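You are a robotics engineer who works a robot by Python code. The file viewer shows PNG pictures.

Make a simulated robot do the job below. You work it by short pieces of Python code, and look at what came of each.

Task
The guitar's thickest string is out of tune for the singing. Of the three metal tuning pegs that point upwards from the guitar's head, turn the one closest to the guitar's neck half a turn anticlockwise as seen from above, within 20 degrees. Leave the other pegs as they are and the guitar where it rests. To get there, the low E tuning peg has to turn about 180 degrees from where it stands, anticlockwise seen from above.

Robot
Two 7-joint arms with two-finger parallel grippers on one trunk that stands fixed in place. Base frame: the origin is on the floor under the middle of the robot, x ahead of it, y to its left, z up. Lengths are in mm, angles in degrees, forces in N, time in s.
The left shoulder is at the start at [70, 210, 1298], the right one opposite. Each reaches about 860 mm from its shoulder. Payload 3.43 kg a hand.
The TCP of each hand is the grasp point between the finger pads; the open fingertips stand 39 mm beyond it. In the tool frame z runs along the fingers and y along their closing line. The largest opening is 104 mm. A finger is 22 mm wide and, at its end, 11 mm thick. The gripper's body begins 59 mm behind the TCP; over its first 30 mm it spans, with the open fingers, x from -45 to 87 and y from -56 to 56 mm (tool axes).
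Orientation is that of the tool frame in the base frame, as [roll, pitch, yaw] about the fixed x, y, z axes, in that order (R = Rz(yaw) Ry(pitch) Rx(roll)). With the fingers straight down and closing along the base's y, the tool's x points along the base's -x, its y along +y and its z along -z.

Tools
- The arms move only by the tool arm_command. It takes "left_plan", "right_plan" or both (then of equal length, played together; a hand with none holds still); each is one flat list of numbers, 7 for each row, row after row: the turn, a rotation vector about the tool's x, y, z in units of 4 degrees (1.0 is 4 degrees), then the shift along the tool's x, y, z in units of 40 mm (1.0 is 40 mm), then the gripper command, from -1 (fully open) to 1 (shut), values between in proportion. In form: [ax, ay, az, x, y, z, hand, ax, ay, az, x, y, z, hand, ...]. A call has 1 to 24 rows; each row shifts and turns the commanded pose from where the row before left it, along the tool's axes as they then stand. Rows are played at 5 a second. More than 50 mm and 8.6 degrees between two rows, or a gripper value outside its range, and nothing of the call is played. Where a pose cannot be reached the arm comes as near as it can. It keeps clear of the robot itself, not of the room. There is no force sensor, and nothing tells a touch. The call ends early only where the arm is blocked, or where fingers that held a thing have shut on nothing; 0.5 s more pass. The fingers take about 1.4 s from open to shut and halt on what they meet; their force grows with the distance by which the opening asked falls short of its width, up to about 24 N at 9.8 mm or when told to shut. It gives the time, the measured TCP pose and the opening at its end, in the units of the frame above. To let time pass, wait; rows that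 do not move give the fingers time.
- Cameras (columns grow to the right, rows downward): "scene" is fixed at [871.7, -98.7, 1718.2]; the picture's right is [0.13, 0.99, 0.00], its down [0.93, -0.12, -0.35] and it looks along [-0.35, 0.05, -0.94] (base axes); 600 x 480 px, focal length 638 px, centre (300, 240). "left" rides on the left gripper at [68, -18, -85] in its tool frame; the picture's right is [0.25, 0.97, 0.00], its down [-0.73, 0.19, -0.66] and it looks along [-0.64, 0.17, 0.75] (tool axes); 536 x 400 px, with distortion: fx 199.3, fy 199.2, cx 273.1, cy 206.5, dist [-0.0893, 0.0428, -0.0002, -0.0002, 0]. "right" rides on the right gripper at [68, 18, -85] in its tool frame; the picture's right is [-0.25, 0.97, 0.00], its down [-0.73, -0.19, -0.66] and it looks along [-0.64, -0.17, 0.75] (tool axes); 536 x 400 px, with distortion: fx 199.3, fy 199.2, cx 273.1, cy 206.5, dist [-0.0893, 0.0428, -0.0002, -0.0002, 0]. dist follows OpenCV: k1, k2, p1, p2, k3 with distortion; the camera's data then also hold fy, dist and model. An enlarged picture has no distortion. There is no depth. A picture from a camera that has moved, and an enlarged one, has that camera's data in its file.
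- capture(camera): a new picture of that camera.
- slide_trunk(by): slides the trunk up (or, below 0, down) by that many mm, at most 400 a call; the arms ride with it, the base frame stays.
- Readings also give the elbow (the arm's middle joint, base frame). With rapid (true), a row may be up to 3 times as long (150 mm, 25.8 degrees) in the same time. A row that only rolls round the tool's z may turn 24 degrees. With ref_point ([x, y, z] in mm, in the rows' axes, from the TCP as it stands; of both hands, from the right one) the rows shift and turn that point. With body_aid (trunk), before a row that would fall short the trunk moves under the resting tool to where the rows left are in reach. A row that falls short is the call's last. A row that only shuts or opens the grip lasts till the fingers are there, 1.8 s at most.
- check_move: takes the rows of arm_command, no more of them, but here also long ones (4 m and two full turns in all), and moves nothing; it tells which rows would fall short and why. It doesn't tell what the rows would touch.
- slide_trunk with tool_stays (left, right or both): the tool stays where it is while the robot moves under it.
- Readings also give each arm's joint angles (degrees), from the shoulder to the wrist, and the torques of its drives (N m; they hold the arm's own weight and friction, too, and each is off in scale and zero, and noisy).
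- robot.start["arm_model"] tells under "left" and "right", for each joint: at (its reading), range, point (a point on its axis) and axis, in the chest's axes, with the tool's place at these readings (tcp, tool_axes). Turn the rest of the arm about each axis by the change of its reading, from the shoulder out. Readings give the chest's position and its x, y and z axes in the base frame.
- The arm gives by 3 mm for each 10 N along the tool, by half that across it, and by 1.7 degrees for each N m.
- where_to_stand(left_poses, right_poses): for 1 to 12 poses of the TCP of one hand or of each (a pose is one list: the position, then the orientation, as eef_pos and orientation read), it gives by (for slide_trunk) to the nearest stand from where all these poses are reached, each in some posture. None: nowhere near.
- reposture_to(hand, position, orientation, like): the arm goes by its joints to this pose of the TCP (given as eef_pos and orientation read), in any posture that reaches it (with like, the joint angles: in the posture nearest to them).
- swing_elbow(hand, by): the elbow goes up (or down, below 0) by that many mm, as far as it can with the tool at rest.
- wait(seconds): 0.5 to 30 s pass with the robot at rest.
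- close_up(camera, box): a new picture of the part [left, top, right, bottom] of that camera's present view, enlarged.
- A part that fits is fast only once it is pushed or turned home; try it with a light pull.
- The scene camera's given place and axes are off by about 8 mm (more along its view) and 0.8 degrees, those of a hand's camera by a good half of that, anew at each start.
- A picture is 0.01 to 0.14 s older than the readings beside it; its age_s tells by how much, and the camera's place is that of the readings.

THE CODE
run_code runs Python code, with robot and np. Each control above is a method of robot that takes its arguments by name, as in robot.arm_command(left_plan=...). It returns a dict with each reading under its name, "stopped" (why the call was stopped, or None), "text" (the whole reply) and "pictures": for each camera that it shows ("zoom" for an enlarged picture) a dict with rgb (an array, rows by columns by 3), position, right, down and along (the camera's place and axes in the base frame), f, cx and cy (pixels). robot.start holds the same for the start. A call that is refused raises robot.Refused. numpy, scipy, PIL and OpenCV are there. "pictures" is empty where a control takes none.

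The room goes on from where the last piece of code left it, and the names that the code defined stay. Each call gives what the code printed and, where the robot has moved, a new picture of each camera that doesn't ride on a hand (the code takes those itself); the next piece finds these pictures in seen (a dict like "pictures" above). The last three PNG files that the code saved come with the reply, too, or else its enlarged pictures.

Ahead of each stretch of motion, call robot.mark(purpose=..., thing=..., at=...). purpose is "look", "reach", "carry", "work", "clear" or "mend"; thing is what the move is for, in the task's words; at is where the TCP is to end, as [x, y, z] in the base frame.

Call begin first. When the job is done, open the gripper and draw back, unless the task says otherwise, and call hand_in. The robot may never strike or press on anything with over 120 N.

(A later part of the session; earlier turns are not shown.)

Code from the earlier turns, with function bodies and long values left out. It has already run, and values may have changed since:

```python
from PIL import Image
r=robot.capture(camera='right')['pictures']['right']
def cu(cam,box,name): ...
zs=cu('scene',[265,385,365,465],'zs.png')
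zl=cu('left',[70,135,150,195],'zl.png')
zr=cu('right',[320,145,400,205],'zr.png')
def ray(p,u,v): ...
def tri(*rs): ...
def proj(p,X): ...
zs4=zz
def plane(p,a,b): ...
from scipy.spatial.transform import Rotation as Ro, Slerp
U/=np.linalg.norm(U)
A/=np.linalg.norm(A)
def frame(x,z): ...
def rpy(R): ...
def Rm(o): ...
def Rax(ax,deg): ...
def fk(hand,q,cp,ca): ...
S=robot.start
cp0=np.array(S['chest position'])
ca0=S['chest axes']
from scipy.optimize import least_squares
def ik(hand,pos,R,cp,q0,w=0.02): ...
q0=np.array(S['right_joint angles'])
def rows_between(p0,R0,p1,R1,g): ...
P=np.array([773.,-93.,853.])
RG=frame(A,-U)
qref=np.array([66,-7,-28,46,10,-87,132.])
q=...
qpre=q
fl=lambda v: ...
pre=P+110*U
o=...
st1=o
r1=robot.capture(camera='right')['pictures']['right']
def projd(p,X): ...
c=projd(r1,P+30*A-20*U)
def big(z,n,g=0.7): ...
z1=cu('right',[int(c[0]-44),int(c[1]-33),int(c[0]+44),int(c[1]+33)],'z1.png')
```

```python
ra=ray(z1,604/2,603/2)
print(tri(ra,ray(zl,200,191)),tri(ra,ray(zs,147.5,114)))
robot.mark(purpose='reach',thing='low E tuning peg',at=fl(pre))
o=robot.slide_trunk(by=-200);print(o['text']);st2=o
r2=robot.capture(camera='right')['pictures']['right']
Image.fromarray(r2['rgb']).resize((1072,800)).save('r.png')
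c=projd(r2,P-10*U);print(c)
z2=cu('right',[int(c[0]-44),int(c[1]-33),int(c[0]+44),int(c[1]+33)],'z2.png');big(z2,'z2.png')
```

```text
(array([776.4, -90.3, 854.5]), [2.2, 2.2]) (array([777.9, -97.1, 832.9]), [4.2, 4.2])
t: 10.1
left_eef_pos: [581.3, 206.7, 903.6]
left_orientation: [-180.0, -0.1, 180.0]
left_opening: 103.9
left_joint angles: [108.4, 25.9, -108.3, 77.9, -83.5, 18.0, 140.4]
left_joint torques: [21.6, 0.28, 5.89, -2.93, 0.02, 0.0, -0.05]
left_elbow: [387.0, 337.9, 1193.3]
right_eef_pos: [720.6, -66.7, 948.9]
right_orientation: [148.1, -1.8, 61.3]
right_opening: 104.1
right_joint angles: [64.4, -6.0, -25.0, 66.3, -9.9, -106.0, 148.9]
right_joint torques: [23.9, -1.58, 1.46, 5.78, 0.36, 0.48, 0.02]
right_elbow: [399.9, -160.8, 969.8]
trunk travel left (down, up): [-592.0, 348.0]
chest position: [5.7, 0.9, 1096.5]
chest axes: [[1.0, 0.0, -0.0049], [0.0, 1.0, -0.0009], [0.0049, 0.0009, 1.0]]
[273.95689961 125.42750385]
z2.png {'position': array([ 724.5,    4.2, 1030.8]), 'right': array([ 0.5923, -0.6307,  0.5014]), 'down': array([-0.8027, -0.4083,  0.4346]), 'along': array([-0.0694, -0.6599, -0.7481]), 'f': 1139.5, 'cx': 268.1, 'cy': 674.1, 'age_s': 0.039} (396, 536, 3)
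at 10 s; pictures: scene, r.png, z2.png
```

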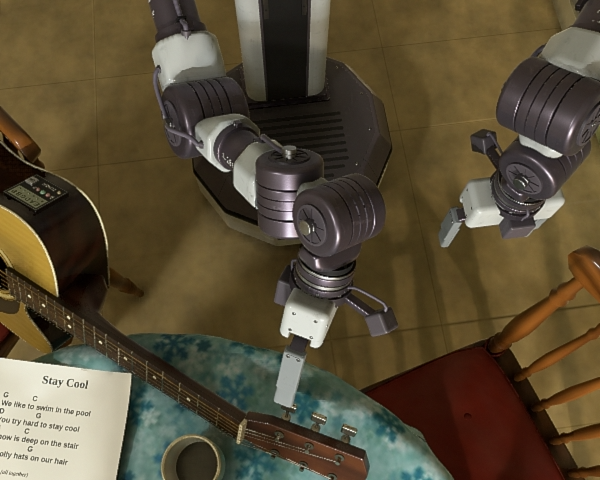

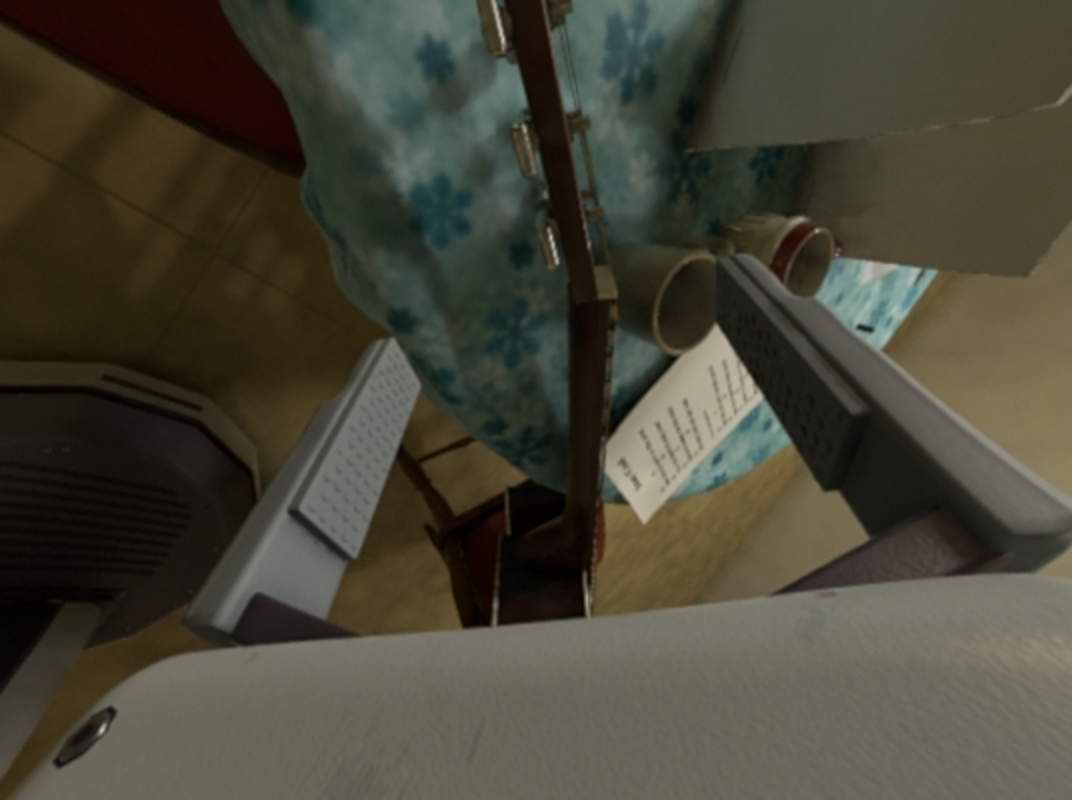

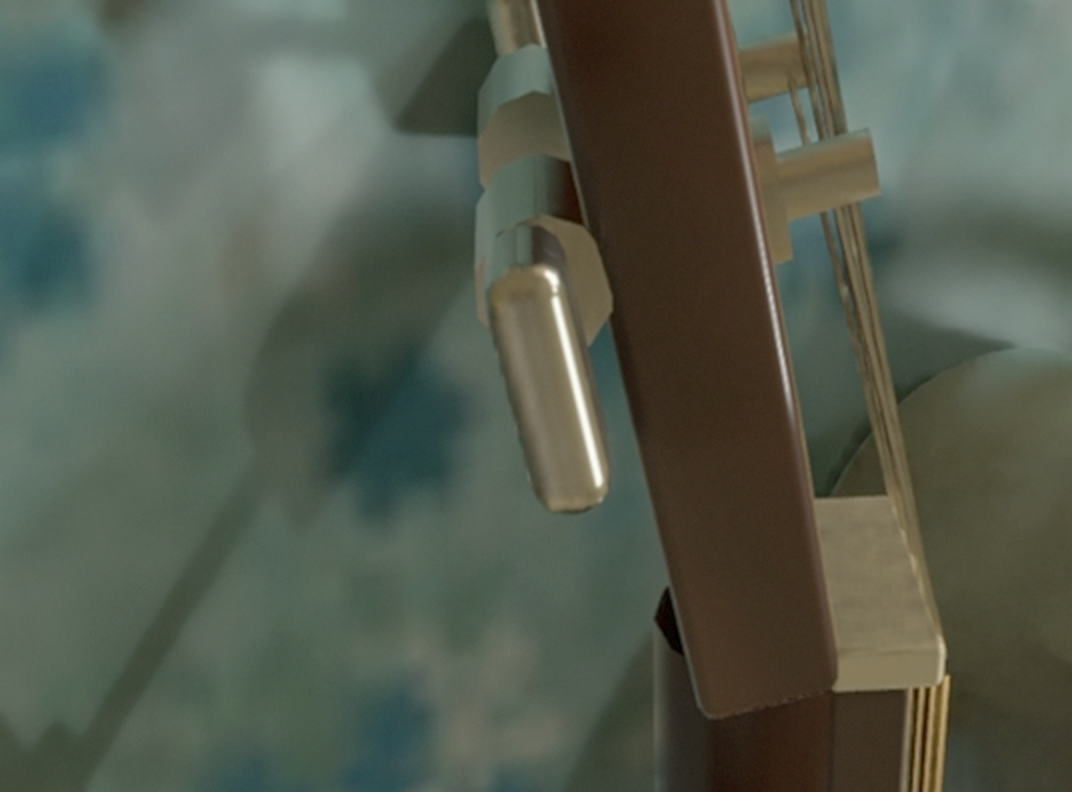

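```python
rb=ray(z2,550/2,395/2)
print('top',tri(ra,rb),tri(ra,rb,ray(zl,200,191)),tri(rb,ray(zs,147.5,114)))
print('housing',tri(ray(z1,640/2,555/2),ray(z2,543/2,287/2)))
print('post tip',tri(ray(z1,828/2,483/2),ray(z2,873/2,161/2)),tri(ray(z1,828/2,483/2),ray(z2,873/2,161/2),ray(zr,269,224)))
print('corner',tri(ray(z2,708/2,715/2),ray(zr,165,130)),tri(ray(z2,835/2,688/2),ray(zr,160,166)))
z2b=cu('right',[226,35,314,101],'z2b.png');big(z2b,'z2b.png')
fL=cu('right',[160,150,248,216],'fL.png');big(fL,'fL.png')
fR=cu('right',[330,110,418,176],'fR.png');big(fR,'fR.png')
```

```text
top (array([776.9, -89.3, 854.1]), [1.1, 1.1]) (array([776.2, -90.1, 854.4]), [2.1, 0.5, 2.2]) (array([777.9, -98.6, 840.7]), [2.6, 2.6])
housing (array([790.5, -96. , 828.3]), [0.9, 0.9])
post tip (array([ 818.5, -110.9,  838.2]), [0.9, 0.9]) (array([ 817.8, -111.6,  833. ]), [2.6, 3.0, 5.1])
corner (array([ 772.4, -147.1,  815.8]), [3.7, 3.7]) (array([ 782.1, -151.7,  825.8]), [3.6, 3.6])
z2b.png {'position': array([ 724.5,    4.2, 1030.8]), 'right': array([ 0.5923, -0.6307,  0.5014]), 'down': array([-0.8027, -0.4083,  0.4346]), 'along': array([-0.0694, -0.6599, -0.7481]), 'f': 1099.6, 'cx': 285.8, 'cy': 990.8, 'age_s': 0.039} (396, 536, 3)
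fL.png {'position': array([ 724.5,    4.2, 1030.8]), 'right': array([ 0.5923, -0.6307,  0.5014]), 'down': array([-0.8027, -0.4083,  0.4346]), 'along': array([-0.0694, -0.6599, -0.7481]), 'f': 1158.9, 'cx': 679.8, 'cy': 338.8, 'age_s': 0.039} (396, 536, 3)
fR.png {'position': array([ 724.5,    4.2, 1030.8]), 'right': array([ 0.5923, -0.6307,  0.5014]), 'down': array([-0.8027, -0.4083,  0.4346]), 'along': array([-0.0694, -0.6599, -0.7481]), 'f': 1122.2, 'cx': -320.9, 'cy': 568.8, 'age_s': 0.039} (396, 536, 3)
at 10 s; pictures: z2b.png, fL.png, fR.png
```

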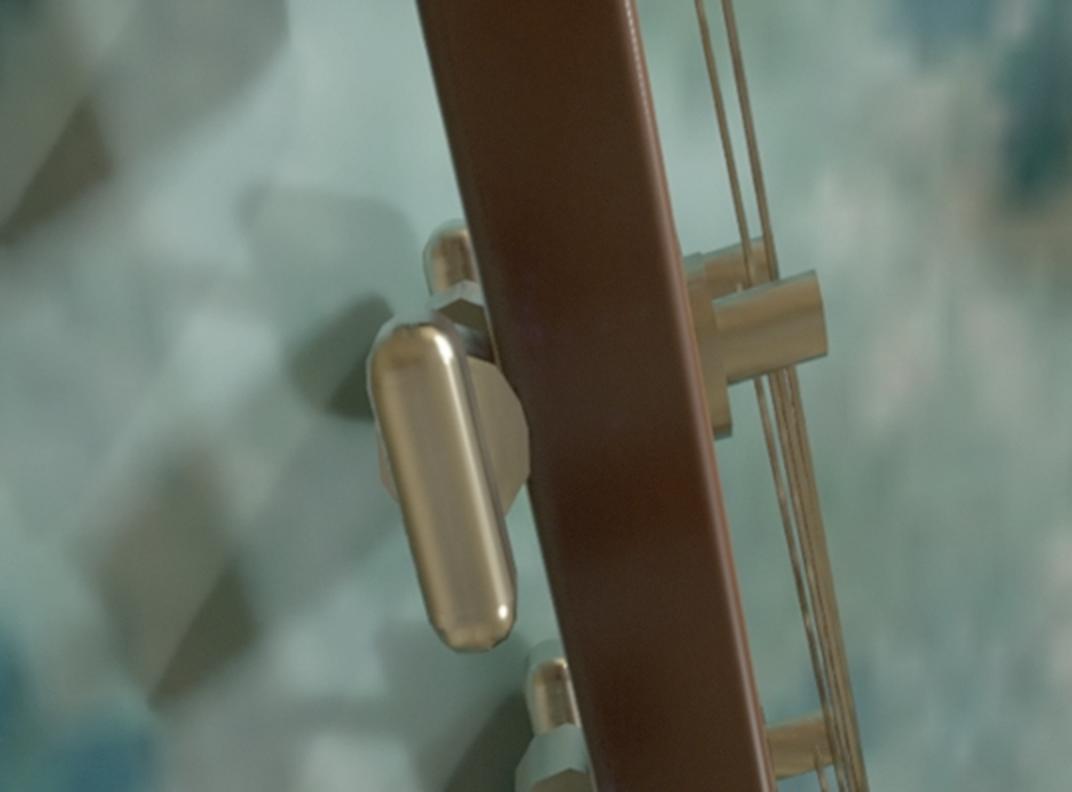

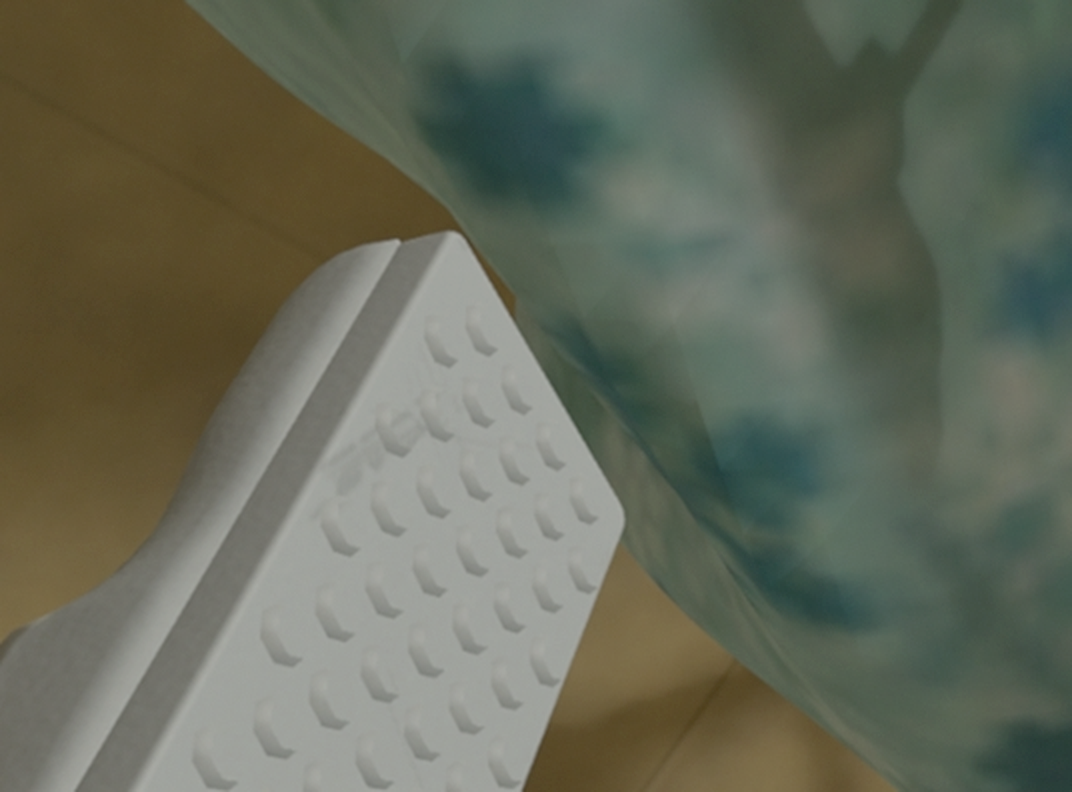

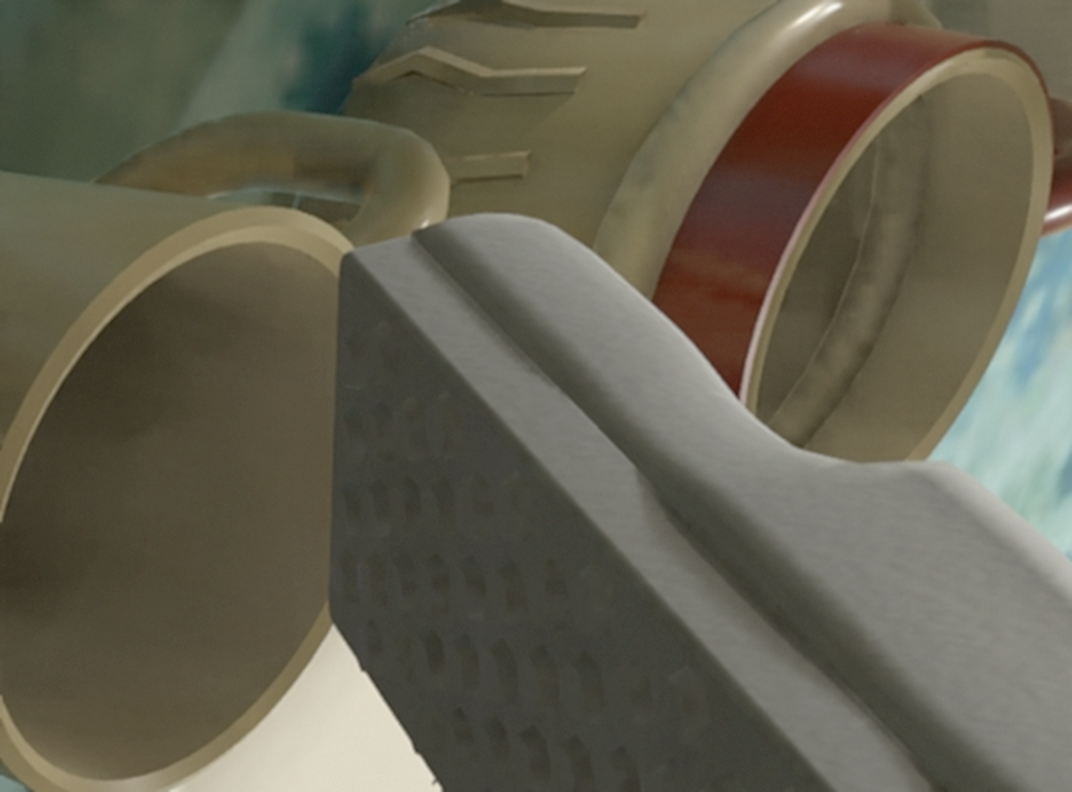

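```python
p2=np.array(st2['right_eef_pos']);R2=Rm(st2['right_orientation'])
print('cam in tool',R2.T@(z2['position']-p2),R2.T@z2['right'],R2.T@z2['along'])
fobs=[(fL,(457,226),p2+R2@[11,-52,39]),(fL,(627,518),p2+R2@[-11,-52,39]),(fR,(342,252),p2+R2@[11,52,39]),(fR,(329,615),p2+R2@[-11,52,39])]
for p,uv,X in fobs:
    o_,d_=ray(p,uv[0]/2,uv[1]/2);o_=R2.T@(o_-p2);d_=R2.T@d_
    print(uv,proj(p,X)*2,(o_+d_*(39-o_[2])/d_[2]).round(1))
def corr(p,e):
    C=np.column_stack([p['right'],p['down'],p['along']]);C2=C@Ro.from_rotvec(np.radians(e[3:])).as_matrix()
    q=dict(p);q['position']=p['position']+C@e[:3];q['right'],q['down'],q['along']=C2.T;return q
# model points in head frame (a, n, u); origin = peg1 top centre
def mp(name,g):
    sp,hh,pn,pu,lo=g[:5]
    return {'t1':[0,0,0],'t2':[sp,0,0],'t3':[2*sp,0,0],'h1':[0,0,-hh],'h2':[sp,0,-hh],'h3':[2*sp,0,-hh],
     'p1':[0,pn,pu],'p2':[sp,pn,pu],'p3':[2*sp,pn,pu],'q1':[0,pn,lo],'q2':[sp,pn,lo],'c1':g[5:8],'c2':g[8:11]}[name]
obs=[('S',zs,'t1',(295,226),2),('S',zs,'t2',(654,367),2),('S',zs,'t3',(1018,509),2),('S',zs,'h1',(257,378),2),('S',zs,'h2',(611,510),2),('S',zs,'h3',(971,644),2),
('S',zs,'p1',(144,661),2),('S',zs,'p2',(503,799),2),('S',zs,'p3',(869,939),2),('S',zs,'q1',(90,876),2),('S',zs4,'c1',(73,206),1),('S',zs4,'c2',(60,237),1),
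('L',zl,'t1',(400,382),2),('L',zl,'h1',(486,368),2),('L',zl,'p1',(400,521),2),('L',zl,'c1',(143,186),2),('L',zl,'c2',(90,257),2),
('R',z1,'t1',(604,603),2),('R',z1,'t2',(472,291),2),('R',z1,'h1',(640,555),2),('R',z1,'h2',(517,259),2),('R',z1,'p1',(828,483),2),('R',z1,'p2',(728,185),2),('R',z1,'q1',(860,421),2),('R',z1,'q2',(769,144),2),
('R',z2,'t1',(550,392),2),('R',z2b,'t2',(443,490),2),('R',z2,'h1',(543,287),2),('R',z2,'p1',(873,161),2),('R',z2b,'p2',(822,312),2),('R',z2b,'h2',(449,443),2),('R',z2,'c1',(706,718),2),('R',z2,'c2',(837,688),2),
('R0',zr,'p1',(269,224),1),('R0',zr,'c1',(165,130),1),('R0',zr,'c2',(160,166),1)]
H0=np.column_stack([A,np.cross(U,A),U])
def unpack(x):
    return dict(S=x[0:6],L=x[6:12],R=x[12:18]),x[18:21],Ro.from_rotvec(np.radians(x[21:24])).as_matrix()@H0,x[24:35],x[35:].reshape(-1,6)
def key(p): return tuple(np.round(p['position'],1))
def res(x,show=False):
    E,Pp,H,g,pe=unpack(x);out=[]
    for c_,p,n,uv,s in obs:
        e=E[c_[0]]
        if c_[0]=='R': e=e+pe[keys.index(key(p))]
        d=proj(corr(p,e),Pp+H@np.array(mp(n,g)))-np.array(uv)/s
        if show: print(c_,n,d.round(1),end='; ')
        out+=list(d/1.2)
    for p,uv,X in fobs:
        d=proj(corr(p,E['R']),X)-np.array(uv)/2
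        if show: print('f',d.round(1),end='; ')
        out+=list(d/3)
    out+=list(E['S']/[5,5,8,.5,.5,.5])+list(E['L']/[3,3,3,.3,.3,.3])+list(E['R']/[3,3,3,.3,.3,.3])+list((pe/[.6,.6,.6,.1,.1,.1]).ravel())
    return np.array(out)
def fit():
    global keys
    keys=list(dict.fromkeys(key(o_[1]) for o_ in obs if o_[0][0]=='R'))
    x0=np.r_[np.zeros(18),P,0,0,0,42,29,-30,-38,-80,-45,-7,-45,-45,-22,-45,np.zeros(6*len(keys))]
    s=least_squares(res,x0,loss='soft_l1');res(s.x,True);print()
    E,Pp,H,g,pe=unpack(s.x);sd=np.sqrt(np.diag(np.linalg.inv(s.jac.T@s.jac)))
    print({k:v.round(2) for k,v in E.items()});print('P',Pp.round(1),sd[18:24].round(2),'rot',s.x[21:24].round(2));print(H.round(3));print(g.round(1));print(pe.round(2))
    return E,Pp,H,g,pe
E,Pp,H,g,pe=fit()
print('peg in tool',R2.T@(Pp-p2),'U in tool',R2.T@H[:,2],'A',R2.T@H[:,0])
```

```text
cam in tool [ 66.60346482  16.19295701 -83.97259444] [-0.25289773  0.96749296  0.00196144] [-0.63535259 -0.16761025  0.75377176]
(457, 226) [500.74790089 223.56519018] [ 11.5 -54.6  39. ]
(627, 518) [663.04146478 507.40824592] [-11.2 -54.7  39. ]
(342, 252) [258.50710153 272.827081  ] [11.  56.4 39. ]
(329, 615) [257.79389999 626.60426607] [-11.3  56.2  39. ]
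S t1 [-0.6  1.1]; S t2 [-0.2 -0.2]; S t3 [ 0.3 -1. ]; S h1 [ 0.1 -2.1]; S h2 [-0.9  0.1]; S h3 [-2.4  2.4]; S p1 [ 1.2 -1.8]; S p2 [ 1. -0.]; S p3 [0.  1.8]; S q1 [1.3 0.4]; S c1 [-0.3  0.1]; S c2 [-0.4 -0.7]; L t1 [ 0.6 -0.2]; L h1 [-0.1  0.3]; L p1 [ 0.2 -0.3]; L c1 [ 0.  -1.1]; L c2 [-0.6  1.5]; R t1 [-0.2 -0.2]; R t2 [0.2 0.3]; R h1 [-1.4 -0.3]; R h2 [-0.1  0. ]; R p1 [ 1.5 -0.3]; R p2 [-0.3 -0.6]; R q1 [0.3 0.3]; R q2 [-0.1  1.2]; R t1 [0.2 0.3]; R t2 [0.3 0.4]; R h1 [-0.7  1.5]; R p1 [0.6 0.4]; R p2 [-1.2 -1.5]; R h2 [ 0.6 -0.2]; R c1 [ 0.7 -0.4]; R c2 [-0.8 -0.6]; R0 p1 [-0.3  1.1]; R0 c1 [ 0.8 -0.4]; R0 c2 [-0.5 -0.1]; f [-0.3 -1.9]; f [3.1 1.3]; f [-1.2 -4.6]; f [0.1 3.8]; 
{'S': array([-0.12, -0.38,  6.34, -0.01,  0.56,  0.52]), 'L': array([ 2.33, -1.69,  0.13,  0.18,  0.02,  0.03]), 'R': array([-0.17, -2.89,  8.25, -0.55, -0.16, -0.09])}
P [775.5 -93.8 848. ] [0.72 0.69 1.59 0.29 0.4  0.22] rot [ 0.56  1.59 -0.01]
[[ 0.482 -0.75  -0.452]
 [ 0.875  0.43   0.22 ]
 [ 0.03  -0.502  0.865]]
[ 42.1  27.9 -32.4 -38.  -83.3 -51.9  -5.9 -41.4 -51.1 -20.2 -39.4]
[[-0.14  0.   -0.02 -0.02 -0.02 -0.01]
 [ 0.03  0.04  0.03  0.03  0.01 -0.03]
 [-0.06  0.23  0.04 -0.06 -0.02  0.03]]
peg in tool [ -0.59792402  -1.41076523 118.04305075] U in tool [ 0.0028079   0.03093629 -0.99951741] A [0.99999504 0.00134213 0.00285078]
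at 10 s; pictures: none, as the robot has not moved
```

```python
fobs=[(fL,(457,226),p2,R2,1,-1,0),(fL,(627,518),p2,R2,-1,-1,0),(fR,(342,252),p2,R2,1,1,0),(fR,(329,615),p2,R2,-1,1,0)]
def unpack(x):
    return dict(S=x[0:6],L=x[6:12],R=x[12:18]),x[18:21],Ro.from_rotvec(np.radians(x[21:24])).as_matrix()@H0,x[24:35],x[40:].reshape(-1,6)
def res(x,show=False):
    E,Pp,H,g,pe=unpack(x);out=[];fg=x[35:40]
    for c_,p,n,uv,s in obs:
        e=E[c_[0]]
        if c_[0]=='R': e=e+pe[keys.index(key(p))]
        d=proj(corr(p,e),Pp+H@np.array(mp(n,g)))-np.array(uv)/s
        if show: print(c_,n,d.round(1),end='; ')
        out+=list(d/1.2)
    for p,uv,pp,RR,sx,sy,k in fobs:
        d=proj(corr(p,E['R']+pe[keys.index(key(p))]),pp+RR@[sx*fg[0],sy*fg[1+k],fg[3+k]])-np.array(uv)/2
        if show: print('f',d.round(1),end='; ')
        out+=list(d/3)
    if show: print('fg',fg)
    out+=list((fg-[11,54,15,39,39])/[.4,3,10,1,3])
    out+=list(E['S']/[5,5,8,.5,.5,.5])+list(E['L']/[3,3,3,.3,.3,.3])+list(E['R']/[3,3,3,.3,.3,.3])+list((pe/[.8,.8,.8,.1,.1,.1]).ravel())
    return np.array(out)
def fit():
    global keys
    keys=list(dict.fromkeys(key(o_[1]) for o_ in obs if o_[0][0]=='R'))
    x0=np.r_[np.zeros(18),P,0,0,0,42,29,-30,-38,-80,-45,-7,-45,-45,-22,-45,11,54,15,39,39,np.zeros(6*len(keys))]
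    s=least_squares(res,x0,loss='soft_l1');res(s.x,True);print()
    E,Pp,H,g,pe=unpack(s.x);sd=np.sqrt(np.diag(np.linalg.inv(s.jac.T@s.jac)))
    print({k:v.round(2) for k,v in E.items()});print('P',Pp.round(1),sd[18:24].round(2),'rot',s.x[21:24].round(2));print(H.round(3));print(g.round(1));print(pe.round(2))
    return E,Pp,H,g,pe
E,Pp,H,g,pe=fit()
print('peg in tool',R2.T@(Pp-p2),'U in tool',R2.T@H[:,2],'A',R2.T@H[:,0])
for st,pp in((S,r),(st1,r1),(st2,r2)):
    print(Rm(st['right_orientation']).T@(pp['position']-st['right_eef_pos']))
RG=frame(H[:,0],-H[:,2])
rows=rows_between(p2,R2,Pp+55*H[:,2],RG,.5)+[0,0,0,0,0,29/40,.5]+[0,0,-15/4,0,0,0,1]*13+[0,0,0,0,0,-2,.5]
print(robot.check_move(right_plan=fl(rows))['text'])
```

```text
S t1 [-0.6  1. ]; S t2 [-0.2 -0.3]; S t3 [ 0.4 -1. ]; S h1 [ 0.1 -2.2]; S h2 [-0.9  0.1]; S h3 [-2.3  2.4]; S p1 [ 1.1 -1.9]; S p2 [ 1. -0.]; S p3 [0.1 1.8]; S q1 [1.1 0.4]; S c1 [-0.3  0.1]; S c2 [-0.4 -0.6]; L t1 [ 0.7 -0.4]; L h1 [0.  0.4]; L p1 [0.3 0. ]; L c1 [-0.2 -1.4]; L c2 [-0.8  1.2]; R t1 [-0.1 -0.2]; R t2 [0.2 0.2]; R h1 [-1.4 -0.3]; R h2 [-0.1  0. ]; R p1 [ 1.5 -0.4]; R p2 [-0.3 -0.7]; R q1 [0.3 0.4]; R q2 [-0.1  1.1]; R t1 [0.1 0.2]; R t2 [0.3 0.5]; R h1 [-0.6  1.6]; R p1 [0.5 0.5]; R p2 [-1.2 -1.4]; R h2 [ 0.8 -0.1]; R c1 [ 0.5 -0.5]; R c2 [-1.  -0.8]; R0 p1 [-0.3  0.9]; R0 c1 [ 0.9 -0.3]; R0 c2 [-0.4 -0.1]; f [-0.1  0.8]; f [ 0.2 -0.9]; f [-0.6 -1.4]; f [0.6 0.5]; fg [10.90042747 53.50241737 15.         38.50738415 39.        ]

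{'S': array([ 0.59, -1.45,  1.92,  0.06,  0.61,  0.42]), 'L': array([ 3.73, -0.64, -0.68,  0.13, -0.04, -0.04]), 'R': array([-0.53, -1.07,  4.23, -0.48, -0.06, -0.04])}
P [775.1 -91.9 850.9] [0.69 1.3  2.2  0.3  0.41 0.21] rot [0.54 1.42 0.05]
[[ 0.481 -0.749 -0.455]
 [ 0.876  0.429  0.22 ]
 [ 0.031 -0.504  0.863]]
[ 42.2  27.8 -32.4 -38.  -83.2 -52.   -5.9 -41.4 -51.2 -20.2 -39.4]
[[-0.23 -0.09 -0.08 -0.01 -0.02 -0.01]
 [ 0.09 -0.49  0.24  0.04  0.01 -0.04]
 [ 0.09  0.53  0.02 -0.07  0.01  0.04]]
peg in tool [  0.9863285   -0.91791002 114.90678609] U in tool [ 0.00134089  0.02821199 -0.99960106] A [9.99998565e-01 9.97070235e-04 1.36956060e-03]
[ 67.8123675   18.46223542 -82.549674  ]
[ 68.11900612  15.74921225 -85.07069601]
[ 66.60346482  16.19295701 -83.97259444]
every row is in reach
at 10 s; pictures: scene
```

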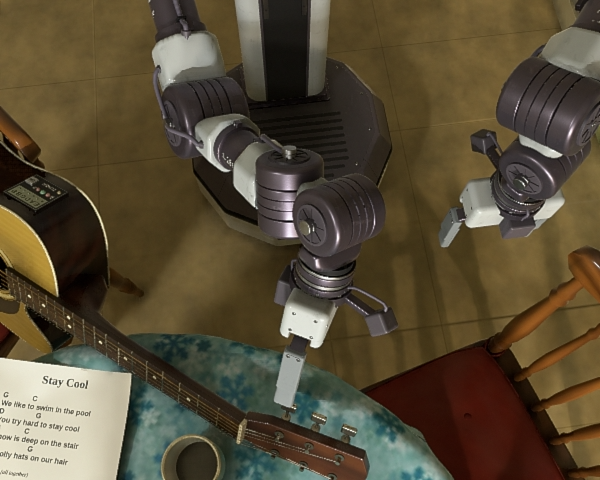

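```python
Cts=[Rm(st['right_orientation']).T@np.column_stack([pp['right'],pp['down'],pp['along']]) for st,pp in((S,r),(st1,r1),(st2,r2))]
Ct=Ro.from_matrix(Cts).mean().as_matrix();print(Ct.round(4))
def toolpose(p):
    R=Ro.from_matrix(np.column_stack([p['right'],p['down'],p['along']])@Ct.T).as_matrix()
    return p['position']-R@[67.9,17.7,-85],R
p2c,R2c=toolpose(z2)
fobs=[(f[0],f[1],p2c,R2c)+f[4:] for f in fobs]
E,Pp,H,g,pe=fit()
print('peg in tool',R2c.T@(Pp-p2c),'U in tool',R2c.T@H[:,2],'A',R2c.T@H[:,0])
RG=frame(H[:,0],-H[:,2])
def path(p0,R0,p1,R1,g0,g1,n):
    sl=Slerp([0,1],Ro.from_matrix([R0,R1]));rows=[];pp,RR=np.array(p0),R0
    for i in range(1,n+1):
        t=i/n;s=t*t*(3-2*t)
        pn=p0+(np.array(p1)-p0)*s;Rn=sl(s).as_matrix()
        rows+=rows_between(pp,RR,pn,Rn,g0+(g1-g0)*min(1,t*1.4));pp,RR=pn,Rn
    return fl(rows)
tgt=Pp+50*H[:,2]
robot.mark(purpose='reach',thing='low E tuning peg',at=fl(Pp+27*H[:,2]))
o=robot.arm_command(right_plan=path(p2c,R2c,tgt,RG,-1,.55,7));print(o['text']);st3=o
r3=robot.capture(camera='right')['pictures']['right'];Image.fromarray(r3['rgb']).resize((1072,800)).save('r.png')
p3,R3=toolpose(r3);print(tgt,p3,R3.T@(Pp-p3),R3.T@H)
c=projd(r3,Pp);print(c)
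z3=cu('right',[int(c[0]-44),int(c[1]-33),int(c[0]+44),int(c[1]+33)],'z3.png');big(z3,'z3.png')
```

```text
[[-0.2532 -0.7293 -0.6356]
 [ 0.9674 -0.1909 -0.1663]
 [-0.     -0.657   0.7539]]
S t1 [-0.6  1. ]; S t2 [-0.2 -0.3]; S t3 [ 0.4 -1.1]; S h1 [ 0.1 -2.2]; S h2 [-0.9  0.2]; S h3 [-2.2  2.5]; S p1 [ 1.1 -1.9]; S p2 [ 1. -0.]; S p3 [0.1 1.9]; S q1 [1.2 0.5]; S c1 [-0.2  0.2]; S c2 [-0.4 -0.6]; L t1 [ 0.6 -0.7]; L h1 [0.  0.3]; L p1 [0.4 0.2]; L c1 [-0.2 -1.2]; L c2 [-0.8  1.5]; R t1 [-0.1 -0.2]; R t2 [0.2 0.2]; R h1 [-1.5 -0.2]; R h2 [-0.1 -0. ]; R p1 [ 1.5 -0.3]; R p2 [-0.3 -0.7]; R q1 [0.3 0.5]; R q2 [-0.1  1.1]; R t1 [0.2 0. ]; R t2 [0.4 0.4]; R h1 [-0.6  1.6]; R p1 [0.5 0.5]; R p2 [-1.3 -1.3]; R h2 [ 0.8 -0.1]; R c1 [ 0.5 -0.5]; R c2 [-1.  -0.8]; R0 p1 [-0.1  0.9]; R0 c1 [ 0.8 -0.4]; R0 c2 [-0.5 -0.2]; f [-0.1  0.9]; f [-0.2 -0.7]; f [-0.8 -1.1]; f [0.4 0.5]; fg [10.96342695 53.90514981 15.         38.8123718  39.        ]

{'S': array([ 0.43, -1.98,  2.03,  0.08,  0.56,  0.27]), 'L': array([ 4.16, -1.83, -0.78,  0.2 , -0.01, -0.03]), 'R': array([-1.97, -0.21,  5.32, -0.31,  0.03, -0.12])}
P [774.1 -92.  849.3] [0.65 1.34 2.23 0.29 0.41 0.2 ] rot [0.56 1.36 0.21]
[[ 0.479 -0.75  -0.456]
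 [ 0.877  0.428  0.218]
 [ 0.032 -0.505  0.863]]
[ 42.3  27.8 -32.5 -38.1 -83.2 -52.1  -5.9 -41.4 -51.3 -20.2 -39.5]
[[-0.28  0.12 -0.02 -0.04 -0.02 -0.01]
 [-0.03 -0.39  0.29  0.04  0.   -0.03]
 [ 0.19  0.23 -0.07 -0.03  0.03  0.03]]
peg in tool [  1.53307985  -0.64771112 114.8020223 ] U in tool [-4.08704861e-04  2.55652367e-02 -9.99673072e-01] A [ 9.99999730e-01 -6.00073961e-04 -4.24184461e-04]
t: 11.9
left_eef_pos: [581.9, 207.1, 903.1]
left_orientation: [-180.0, -0.1, 180.0]
left_opening: 103.9
left_joint angles: [108.3, 25.9, -108.3, 77.9, -83.5, 18.0, 140.4]
left_joint torques: [22.75, 0.47, 5.69, -3.17, -0.04, 0.04, 0.0]
left_elbow: [387.0, 337.9, 1193.3]
right_eef_pos: [752.6, -83.0, 890.5]
right_orientation: [149.8, -2.0, 61.1]
right_opening: 22.8
right_joint angles: [64.7, -5.3, -25.3, 53.9, -8.1, -94.4, 147.7]
right_joint torques: [24.64, -1.34, 1.31, 6.95, 0.39, 0.43, 0.0]
right_elbow: [400.7, -163.7, 970.7]
right joints allow a turn about the tool's z of: [100.0, -360.0]
trunk travel left (down, up): [-592.0, 348.0]
chest position: [6.0, 0.8, 1096.4]
chest axes: [[1.0, 0.0, -0.0052], [0.0, 1.0, -0.0008], [0.0052, 0.0008, 1.0]]
[751.24082412 -81.14567476 892.43369349] [752.47917168 -83.7095649  891.6579883 ] [ 1.5836124  -1.57541379 48.21215125] [[ 0.99998258 -0.00561365  0.00182323]
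 [-0.0056111  -0.99998327 -0.00140347]
 [ 0.00183108  0.00139322 -0.99999735]]
[270.57308971 158.27098513]
z3.png {'position': array([759.7, -13.6, 976.4]), 'right': array([ 0.6014, -0.6403,  0.4777]), 'down': array([-0.7942, -0.4139,  0.4449]), 'along': array([-0.0871, -0.647 , -0.7575]), 'f': 1168.8, 'cx': 286.6, 'cy': 486.6, 'age_s': 0.032} (396, 536, 3)
at 12 s; pictures: scene, r.png, z3.png
```

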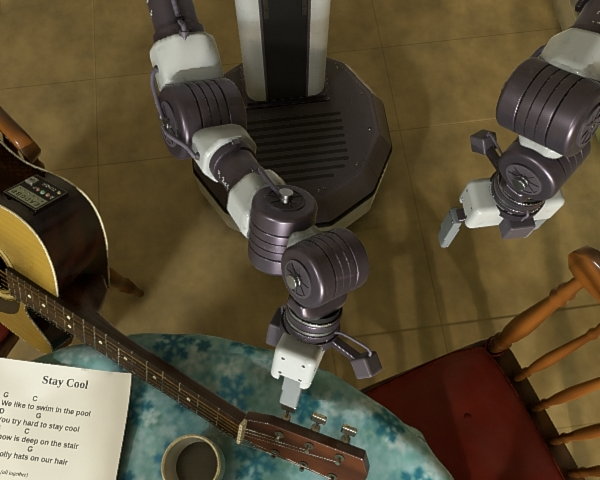

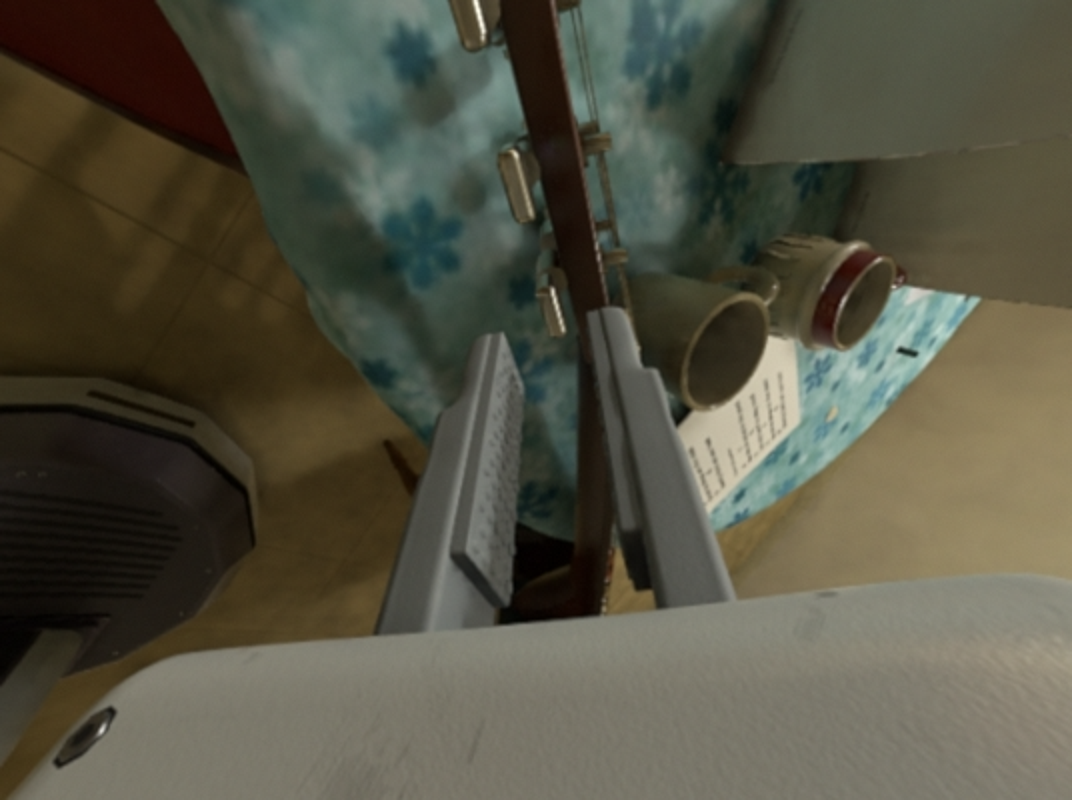

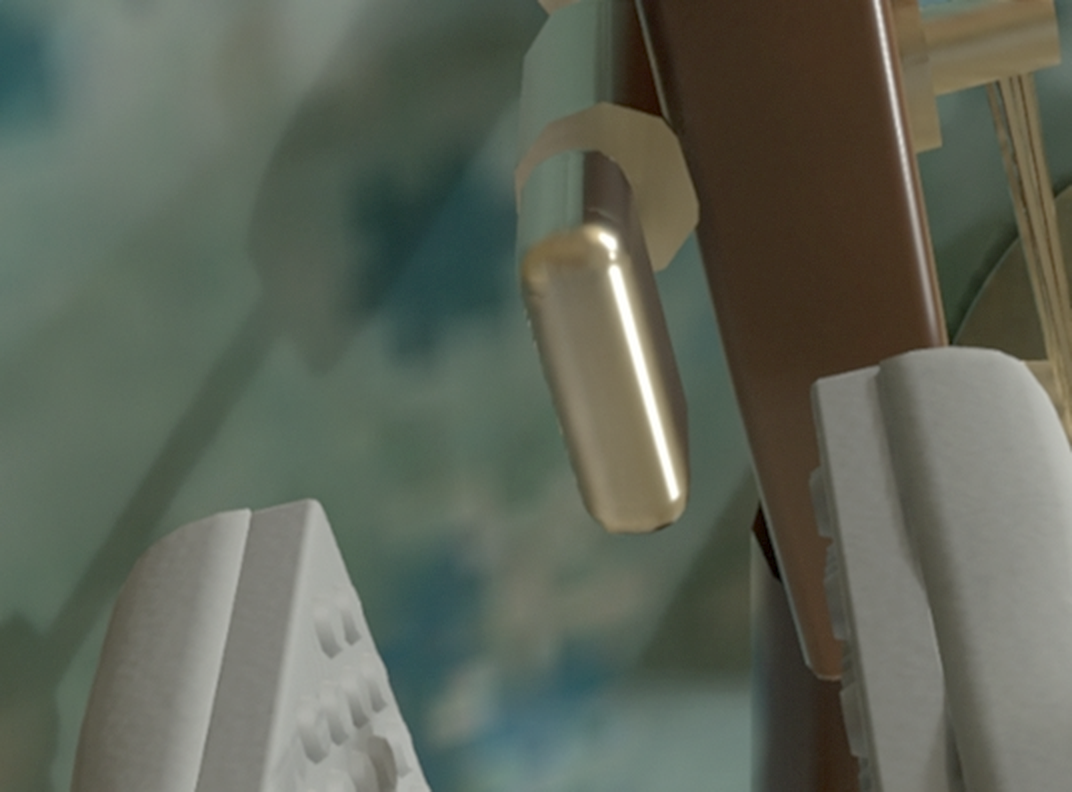

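```python
print(proj(corr(z3,E['R']),Pp)*2, proj(corr(z3,E['R']),Pp-g[1]*H[:,2])*2)
z3b=cu('right',[228,52,316,118],'z3b.png');big(z3b,'z3b.png')
z3c=cu('right',[236,105,324,171],'z3c.png');big(z3c,'z3c.png')
zs6=cu('scene',[250,375,350,455],'zs6.png');big(zs6,'zs6.png')
```

```text
[575.36231373 372.70644101] [576.24431997 184.43793226]
z3b.png {'position': array([759.7, -13.6, 976.4]), 'right': array([ 0.6014, -0.6403,  0.4777]), 'down': array([-0.7942, -0.4139,  0.4449]), 'along': array([-0.0871, -0.647 , -0.7575]), 'f': 1107.1, 'cx': 274.0, 'cy': 895.7, 'age_s': 0.032} (396, 536, 3)
z3c.png {'position': array([759.7, -13.6, 976.4]), 'right': array([ 0.6014, -0.6403,  0.4777]), 'down': array([-0.7942, -0.4139,  0.4449]), 'along': array([-0.0871, -0.647 , -0.7575]), 'f': 1149.1, 'cx': 226.7, 'cy': 600.8, 'age_s': 0.032} (396, 536, 3)
zs6.png {'position': array([ 871.7,  -98.7, 1718.2]), 'right': array([0.1311, 0.9914, 0.    ]), 'down': array([ 0.928 , -0.1227, -0.3518]), 'along': array([-0.3488,  0.0461, -0.9361]), 'f': 3825.2, 'cx': 300.0, 'cy': -810.0, 'age_s': 0.031} (480, 600, 3)
at 12 s; pictures: z3b.png, z3c.png, zs6.png
```

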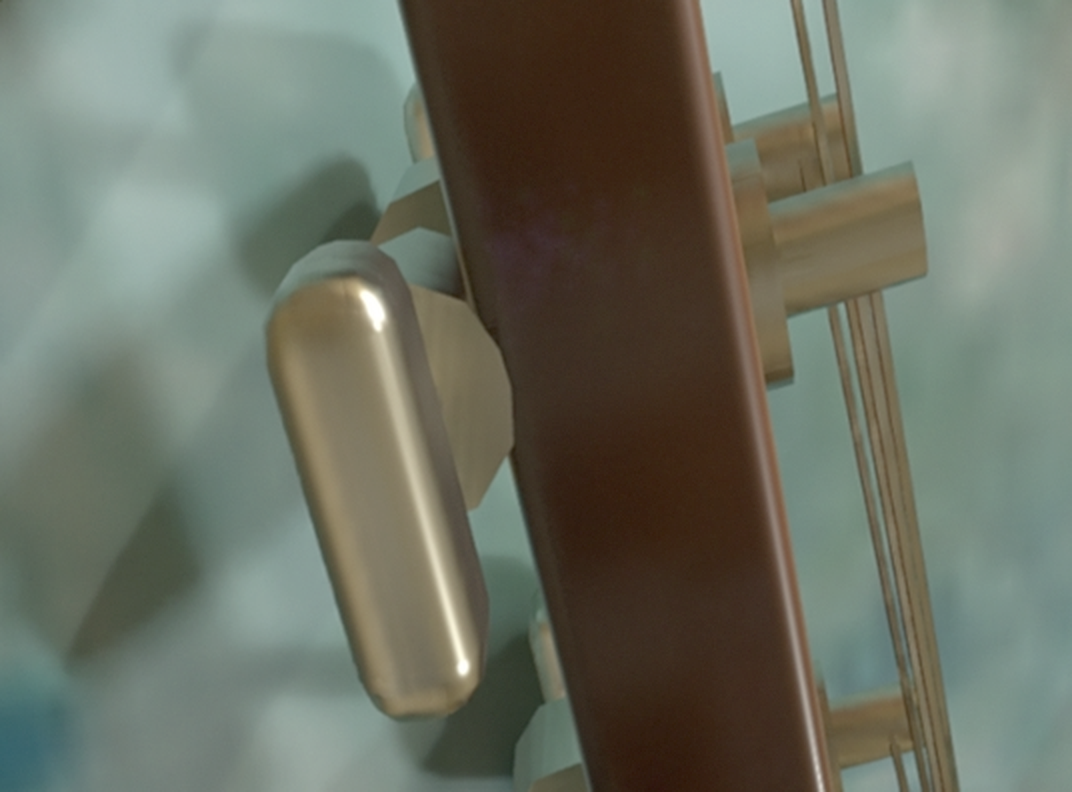

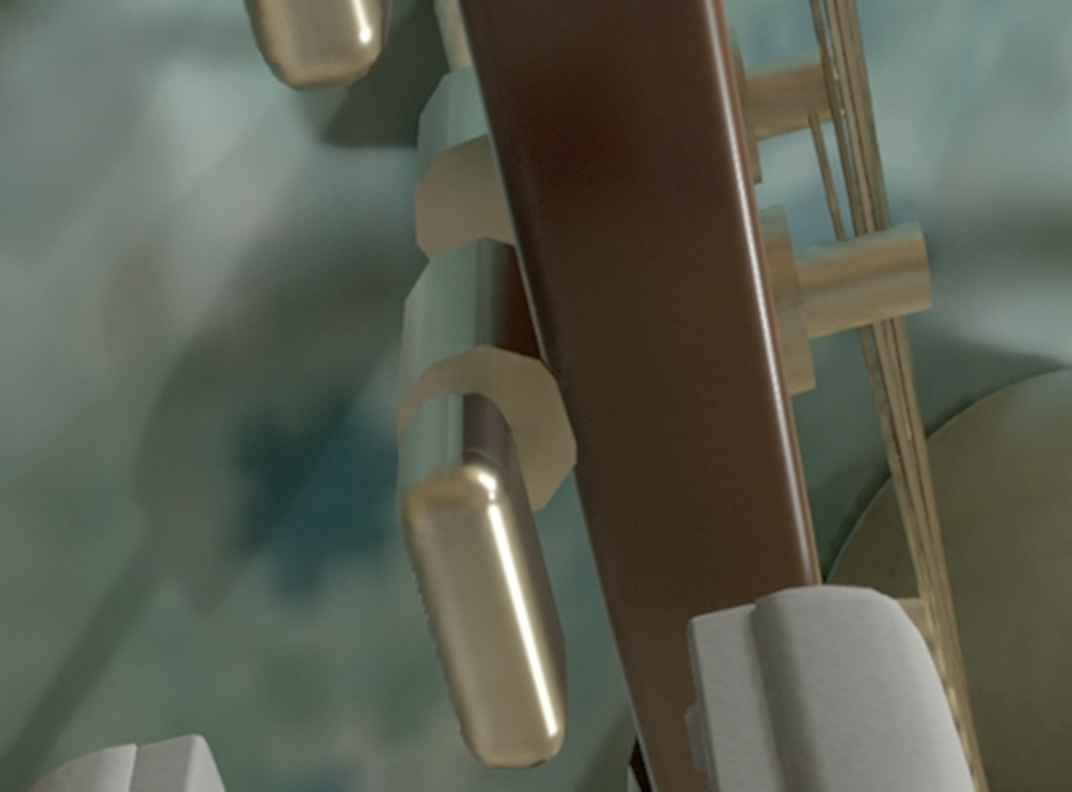

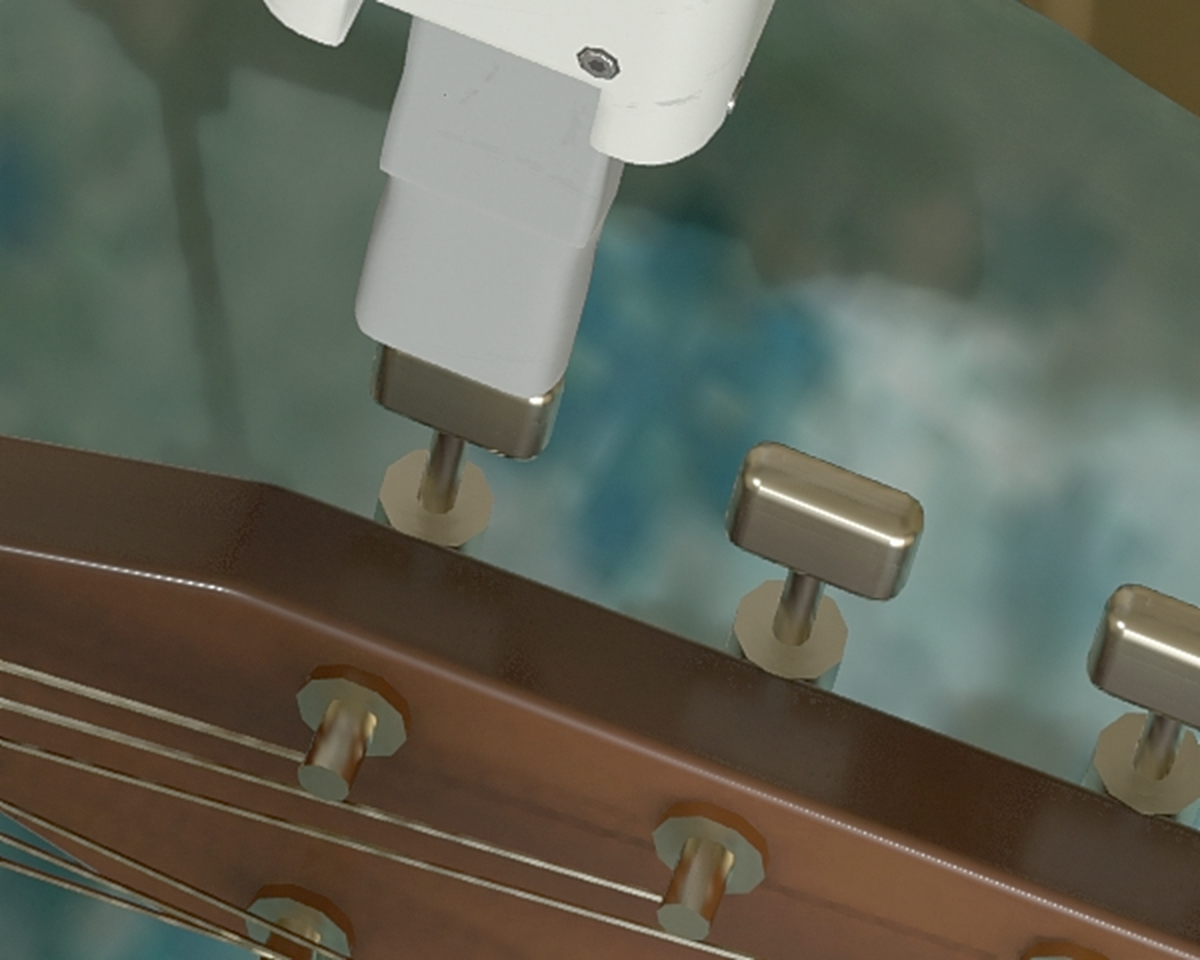

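```python
obs+=[('R',z3,'t1',(605,385),2),('R',z3,'h1',(607,193),2),('R',z3c,'p1',(925,264),2),('R',z3b,'t2',(377,506),2),('R',z3b,'p2',(920,218),2),('R',z3,'c1',(812,683),2)]
fobs+=[(z3,(314,497),p3,R3,1,-1,1),(z3,(812,381),p3,R3,1,1,1)]
def res(x,show=False):
    E,Pp,H,g,pe=unpack(x);out=[];fg=x[35:40]
    for c_,p,n,uv,s in obs:
        e=E[c_[0]]
        if c_[0]=='R': e=e+pe[keys.index(key(p))]
        d=proj(corr(p,e),Pp+H@np.array(mp(n,g)))-np.array(uv)/s
        if show: print(c_,n,d.round(1),end='; ')
        out+=list(d/1.2)
    for p,uv,pp,RR,sx,sy,k in fobs:
        d=proj(corr(p,E['R']),pp+RR@[sx*fg[0],sy*fg[1+k],fg[3+k]])-np.array(uv)/2
        if show: print('f',d.round(1),end='; ')
        out+=list(d/1.5)
    if show: print('fg',fg)
    out+=list((fg-[11,54,15,39,39])/[.4,3,10,1,3])+[(fg[1]-fg[2]-40.65)/.2,(fg[3]-fg[4])/.2]
    out+=list(E['S']/[5,5,8,.5,.5,.5])+list(E['L']/[3,3,3,.3,.3,.3])+list(E['R']/[3,3,4,.3,.3,.3])+list((pe/[1,1,1,.12,.12,.12]).ravel())
    return np.array(out)
E,Pp,H,g,pe=fit()
def in_tool(p,X,Hm):
    a_=corr(p,E['R']+pe[keys.index(key(p))]);b_=corr(p,E['R']);pt,Rt=toolpose(p)
    Ca=np.column_stack([a_['right'],a_['down'],a_['along']]);Cb=np.column_stack([b_['right'],b_['down'],b_['along']])
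    return Rt.T@(b_['position']+Cb@Ca.T@(X-a_['position'])-pt),Rt.T@Cb@Ca.T@Hm
Pt,Ht=in_tool(z3,Pp,H);print(Pt,Ht.round(4))
# button size
cs=corr(zs,E['S'])
for d in(12,14,16): print(d,proj(cs,Pp+H@[0,-3,-d])*2)
```

```text
S t1 [-0.5  1.2]; S t2 [-0.3 -0.5]; S t3 [ 0.1 -1.6]; S h1 [ 0.1 -1.4]; S h2 [-1.   0.5]; S h3 [-2.6  2.5]; S p1 [ 1.4 -1.3]; S p2 [1.2 0.1]; S p3 [0.1 1.6]; S q1 [1.7 0.4]; S c1 [-0.2 -0.6]; S c2 [-0.5 -0.6]; L t1 [ 1.  -0.6]; L h1 [-0.   0.5]; L p1 [ 0.2 -0.1]; L c1 [-0.2 -1.4]; L c2 [-0.6  1.6]; R t1 [-0.5 -0.3]; R t2 [0.2 0.4]; R h1 [-1.5 -0.6]; R h2 [0.1 0. ]; R p1 [ 1.3 -0.4]; R p2 [-0.2 -0.4]; R q1 [0.4 0.4]; R q2 [0.1 1.3]; R t1 [-0.1 -0.3]; R t2 [0.4 0.8]; R h1 [-0.3  0.8]; R p1 [0.7 0. ]; R p2 [-0.8 -1.1]; R h2 [ 1.3 -0.1]; R c1 [-0.1  0.4]; R c2 [-0.9 -0.6]; R0 p1 [-0.4  1.2]; R0 c1 [ 1.1 -0.8]; R0 c2 [-0.4 -0.1]; R t1 [0.4 0.2]; R h1 [-1.1  0.9]; R p1 [0.2 1.2]; R t2 [ 0.2 -0.1]; R p2 [-0.8 -0.8]; R c1 [ 1.1 -1.9]; f [0.  3.6]; f [-0.6  0. ]; f [-0.7  0.9]; f [0.5 0.4]; f [ 0.4 -1.7]; f [ 0.1 -2.1]; fg [10.71565363 53.20863369 12.58968046 39.05833596 24.84548398]

{'S': array([-0.35, -0.75,  6.55,  0.01,  0.58,  0.54]), 'L': array([ 3.41, -1.84, -0.51,  0.2 , -0.05,  0.  ]), 'R': array([-1.85, -1.77,  7.5 , -0.48, -0.03, -0.09])}
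P [774.9 -93.7 848.2] [0.82 0.88 1.75 0.25 0.36 0.19] rot [0.43 1.22 0.03]
[[ 0.482 -0.748 -0.458]
 [ 0.876  0.429  0.221]
 [ 0.031 -0.507  0.861]]
[ 42.   27.8 -32.3 -38.  -82.6 -52.   -5.6 -40.9 -51.1 -20.1 -39.1]
[[ 0.16 -0.05  0.16 -0.04  0.02  0.03]
 [ 0.92 -0.05  0.3   0.03  0.    0.02]
 [ 0.01  0.16 -0.02 -0.02 -0.01  0.03]
 [-0.78  0.02 -0.36  0.03  0.01 -0.11]]
[ 2.27620211e-03 -7.98026258e-02  5.01175008e+01] [[ 0.9999 -0.0021  0.0048]
 [-0.0019 -0.9999 -0.0056]
 [ 0.0048  0.0055 -1.    ]]
12 [269.04060542 313.42590713]
14 [266.40369238 323.99574275]
16 [263.77465812 334.53399694]
at 12 s; pictures: none, as the robot has not moved
```

```python
cs6=corr(zs6,E['S'])
Rt3=H@Ht.T;pt3=Pp-Rt3@Pt
print(pt3,p3,st3['right_eef_pos'],tgt)
for z_ in(20,25,30,39,50):
    print(z_,[ (proj(cs6,pt3+Rt3@[0,y_,z_])*2).round(0) for y_ in(12.6,21,23.6)])
def hit(p,uv,axis,val,s=2):
    pt,Rt=toolpose(p);o_,d_=ray(corr(p,E['R']),uv[0]/s,uv[1]/s);o_=Rt.T@(o_-pt);d_=Rt.T@d_
    return (o_+d_*(val-o_[axis])/d_[axis]).round(1)
print('open',hit(r2,(389,338),0,10.8),hit(r2,(297,511),0,10.8),hit(r2,(718,261),0,10.8),hit(r2,(851,418),0,10.8))
print('narrow',hit(r3,(502,333),0,10.8),hit(r3,(465,554),0,10.8),hit(r3,(588,312),0,10.8),hit(r3,(620,532),0,10.8))
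t1=cu('right',[170,140,400,330],'t1.png');big(t1,'t1.png')
t2=cu('scene',[420,150,570,270],'t2.png');big(t2,'t2.png')
```

```text
[752.06566095 -82.96691625 891.55032623] [752.47917168 -83.7095649  891.6579883 ] [752.6, -83.0, 890.5] [751.24082412 -81.14567476 892.43369349]
20 [array([475., 273.]), array([449., 333.]), array([440., 352.])]
25 [array([468., 301.]), array([442., 361.]), array([434., 380.])]
30 [array([462., 328.]), array([436., 389.]), array([427., 408.])]
39 [array([450., 378.]), array([424., 438.]), array([416., 457.])]
50 [array([436., 437.]), array([410., 498.]), array([402., 517.])]
open [ 10.8 -55.   39.5] [ 10.8 -53.7 -30.9] [10.8 53.4 38. ] [ 10.8  53.1 -31.2]
narrow [ 10.8 -12.6  23.9] [ 10.8 -12.7 -45.7] [10.8 13.  24.5] [ 10.8  12.4 -45.5]
t1.png {'position': array([759.7, -13.6, 976.4]), 'right': array([ 0.6014, -0.6403,  0.4777]), 'down': array([-0.7942, -0.4139,  0.4449]), 'along': array([-0.0871, -0.647 , -0.7575]), 'f': 397.2, 'cx': 242.6, 'cy': 137.4, 'age_s': 0.032} (396, 536, 3)
t2.png {'position': array([ 871.7,  -98.7, 1718.2]), 'right': array([0.1311, 0.9914, 0.    ]), 'down': array([ 0.928 , -0.1227, -0.3518]), 'along': array([-0.3488,  0.0461, -0.9361]), 'f': 2550.1, 'cx': -480.0, 'cy': 360.0, 'age_s': 0.031} (480, 600, 3)
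at 12 s; pictures: t1.png, t2.png
```

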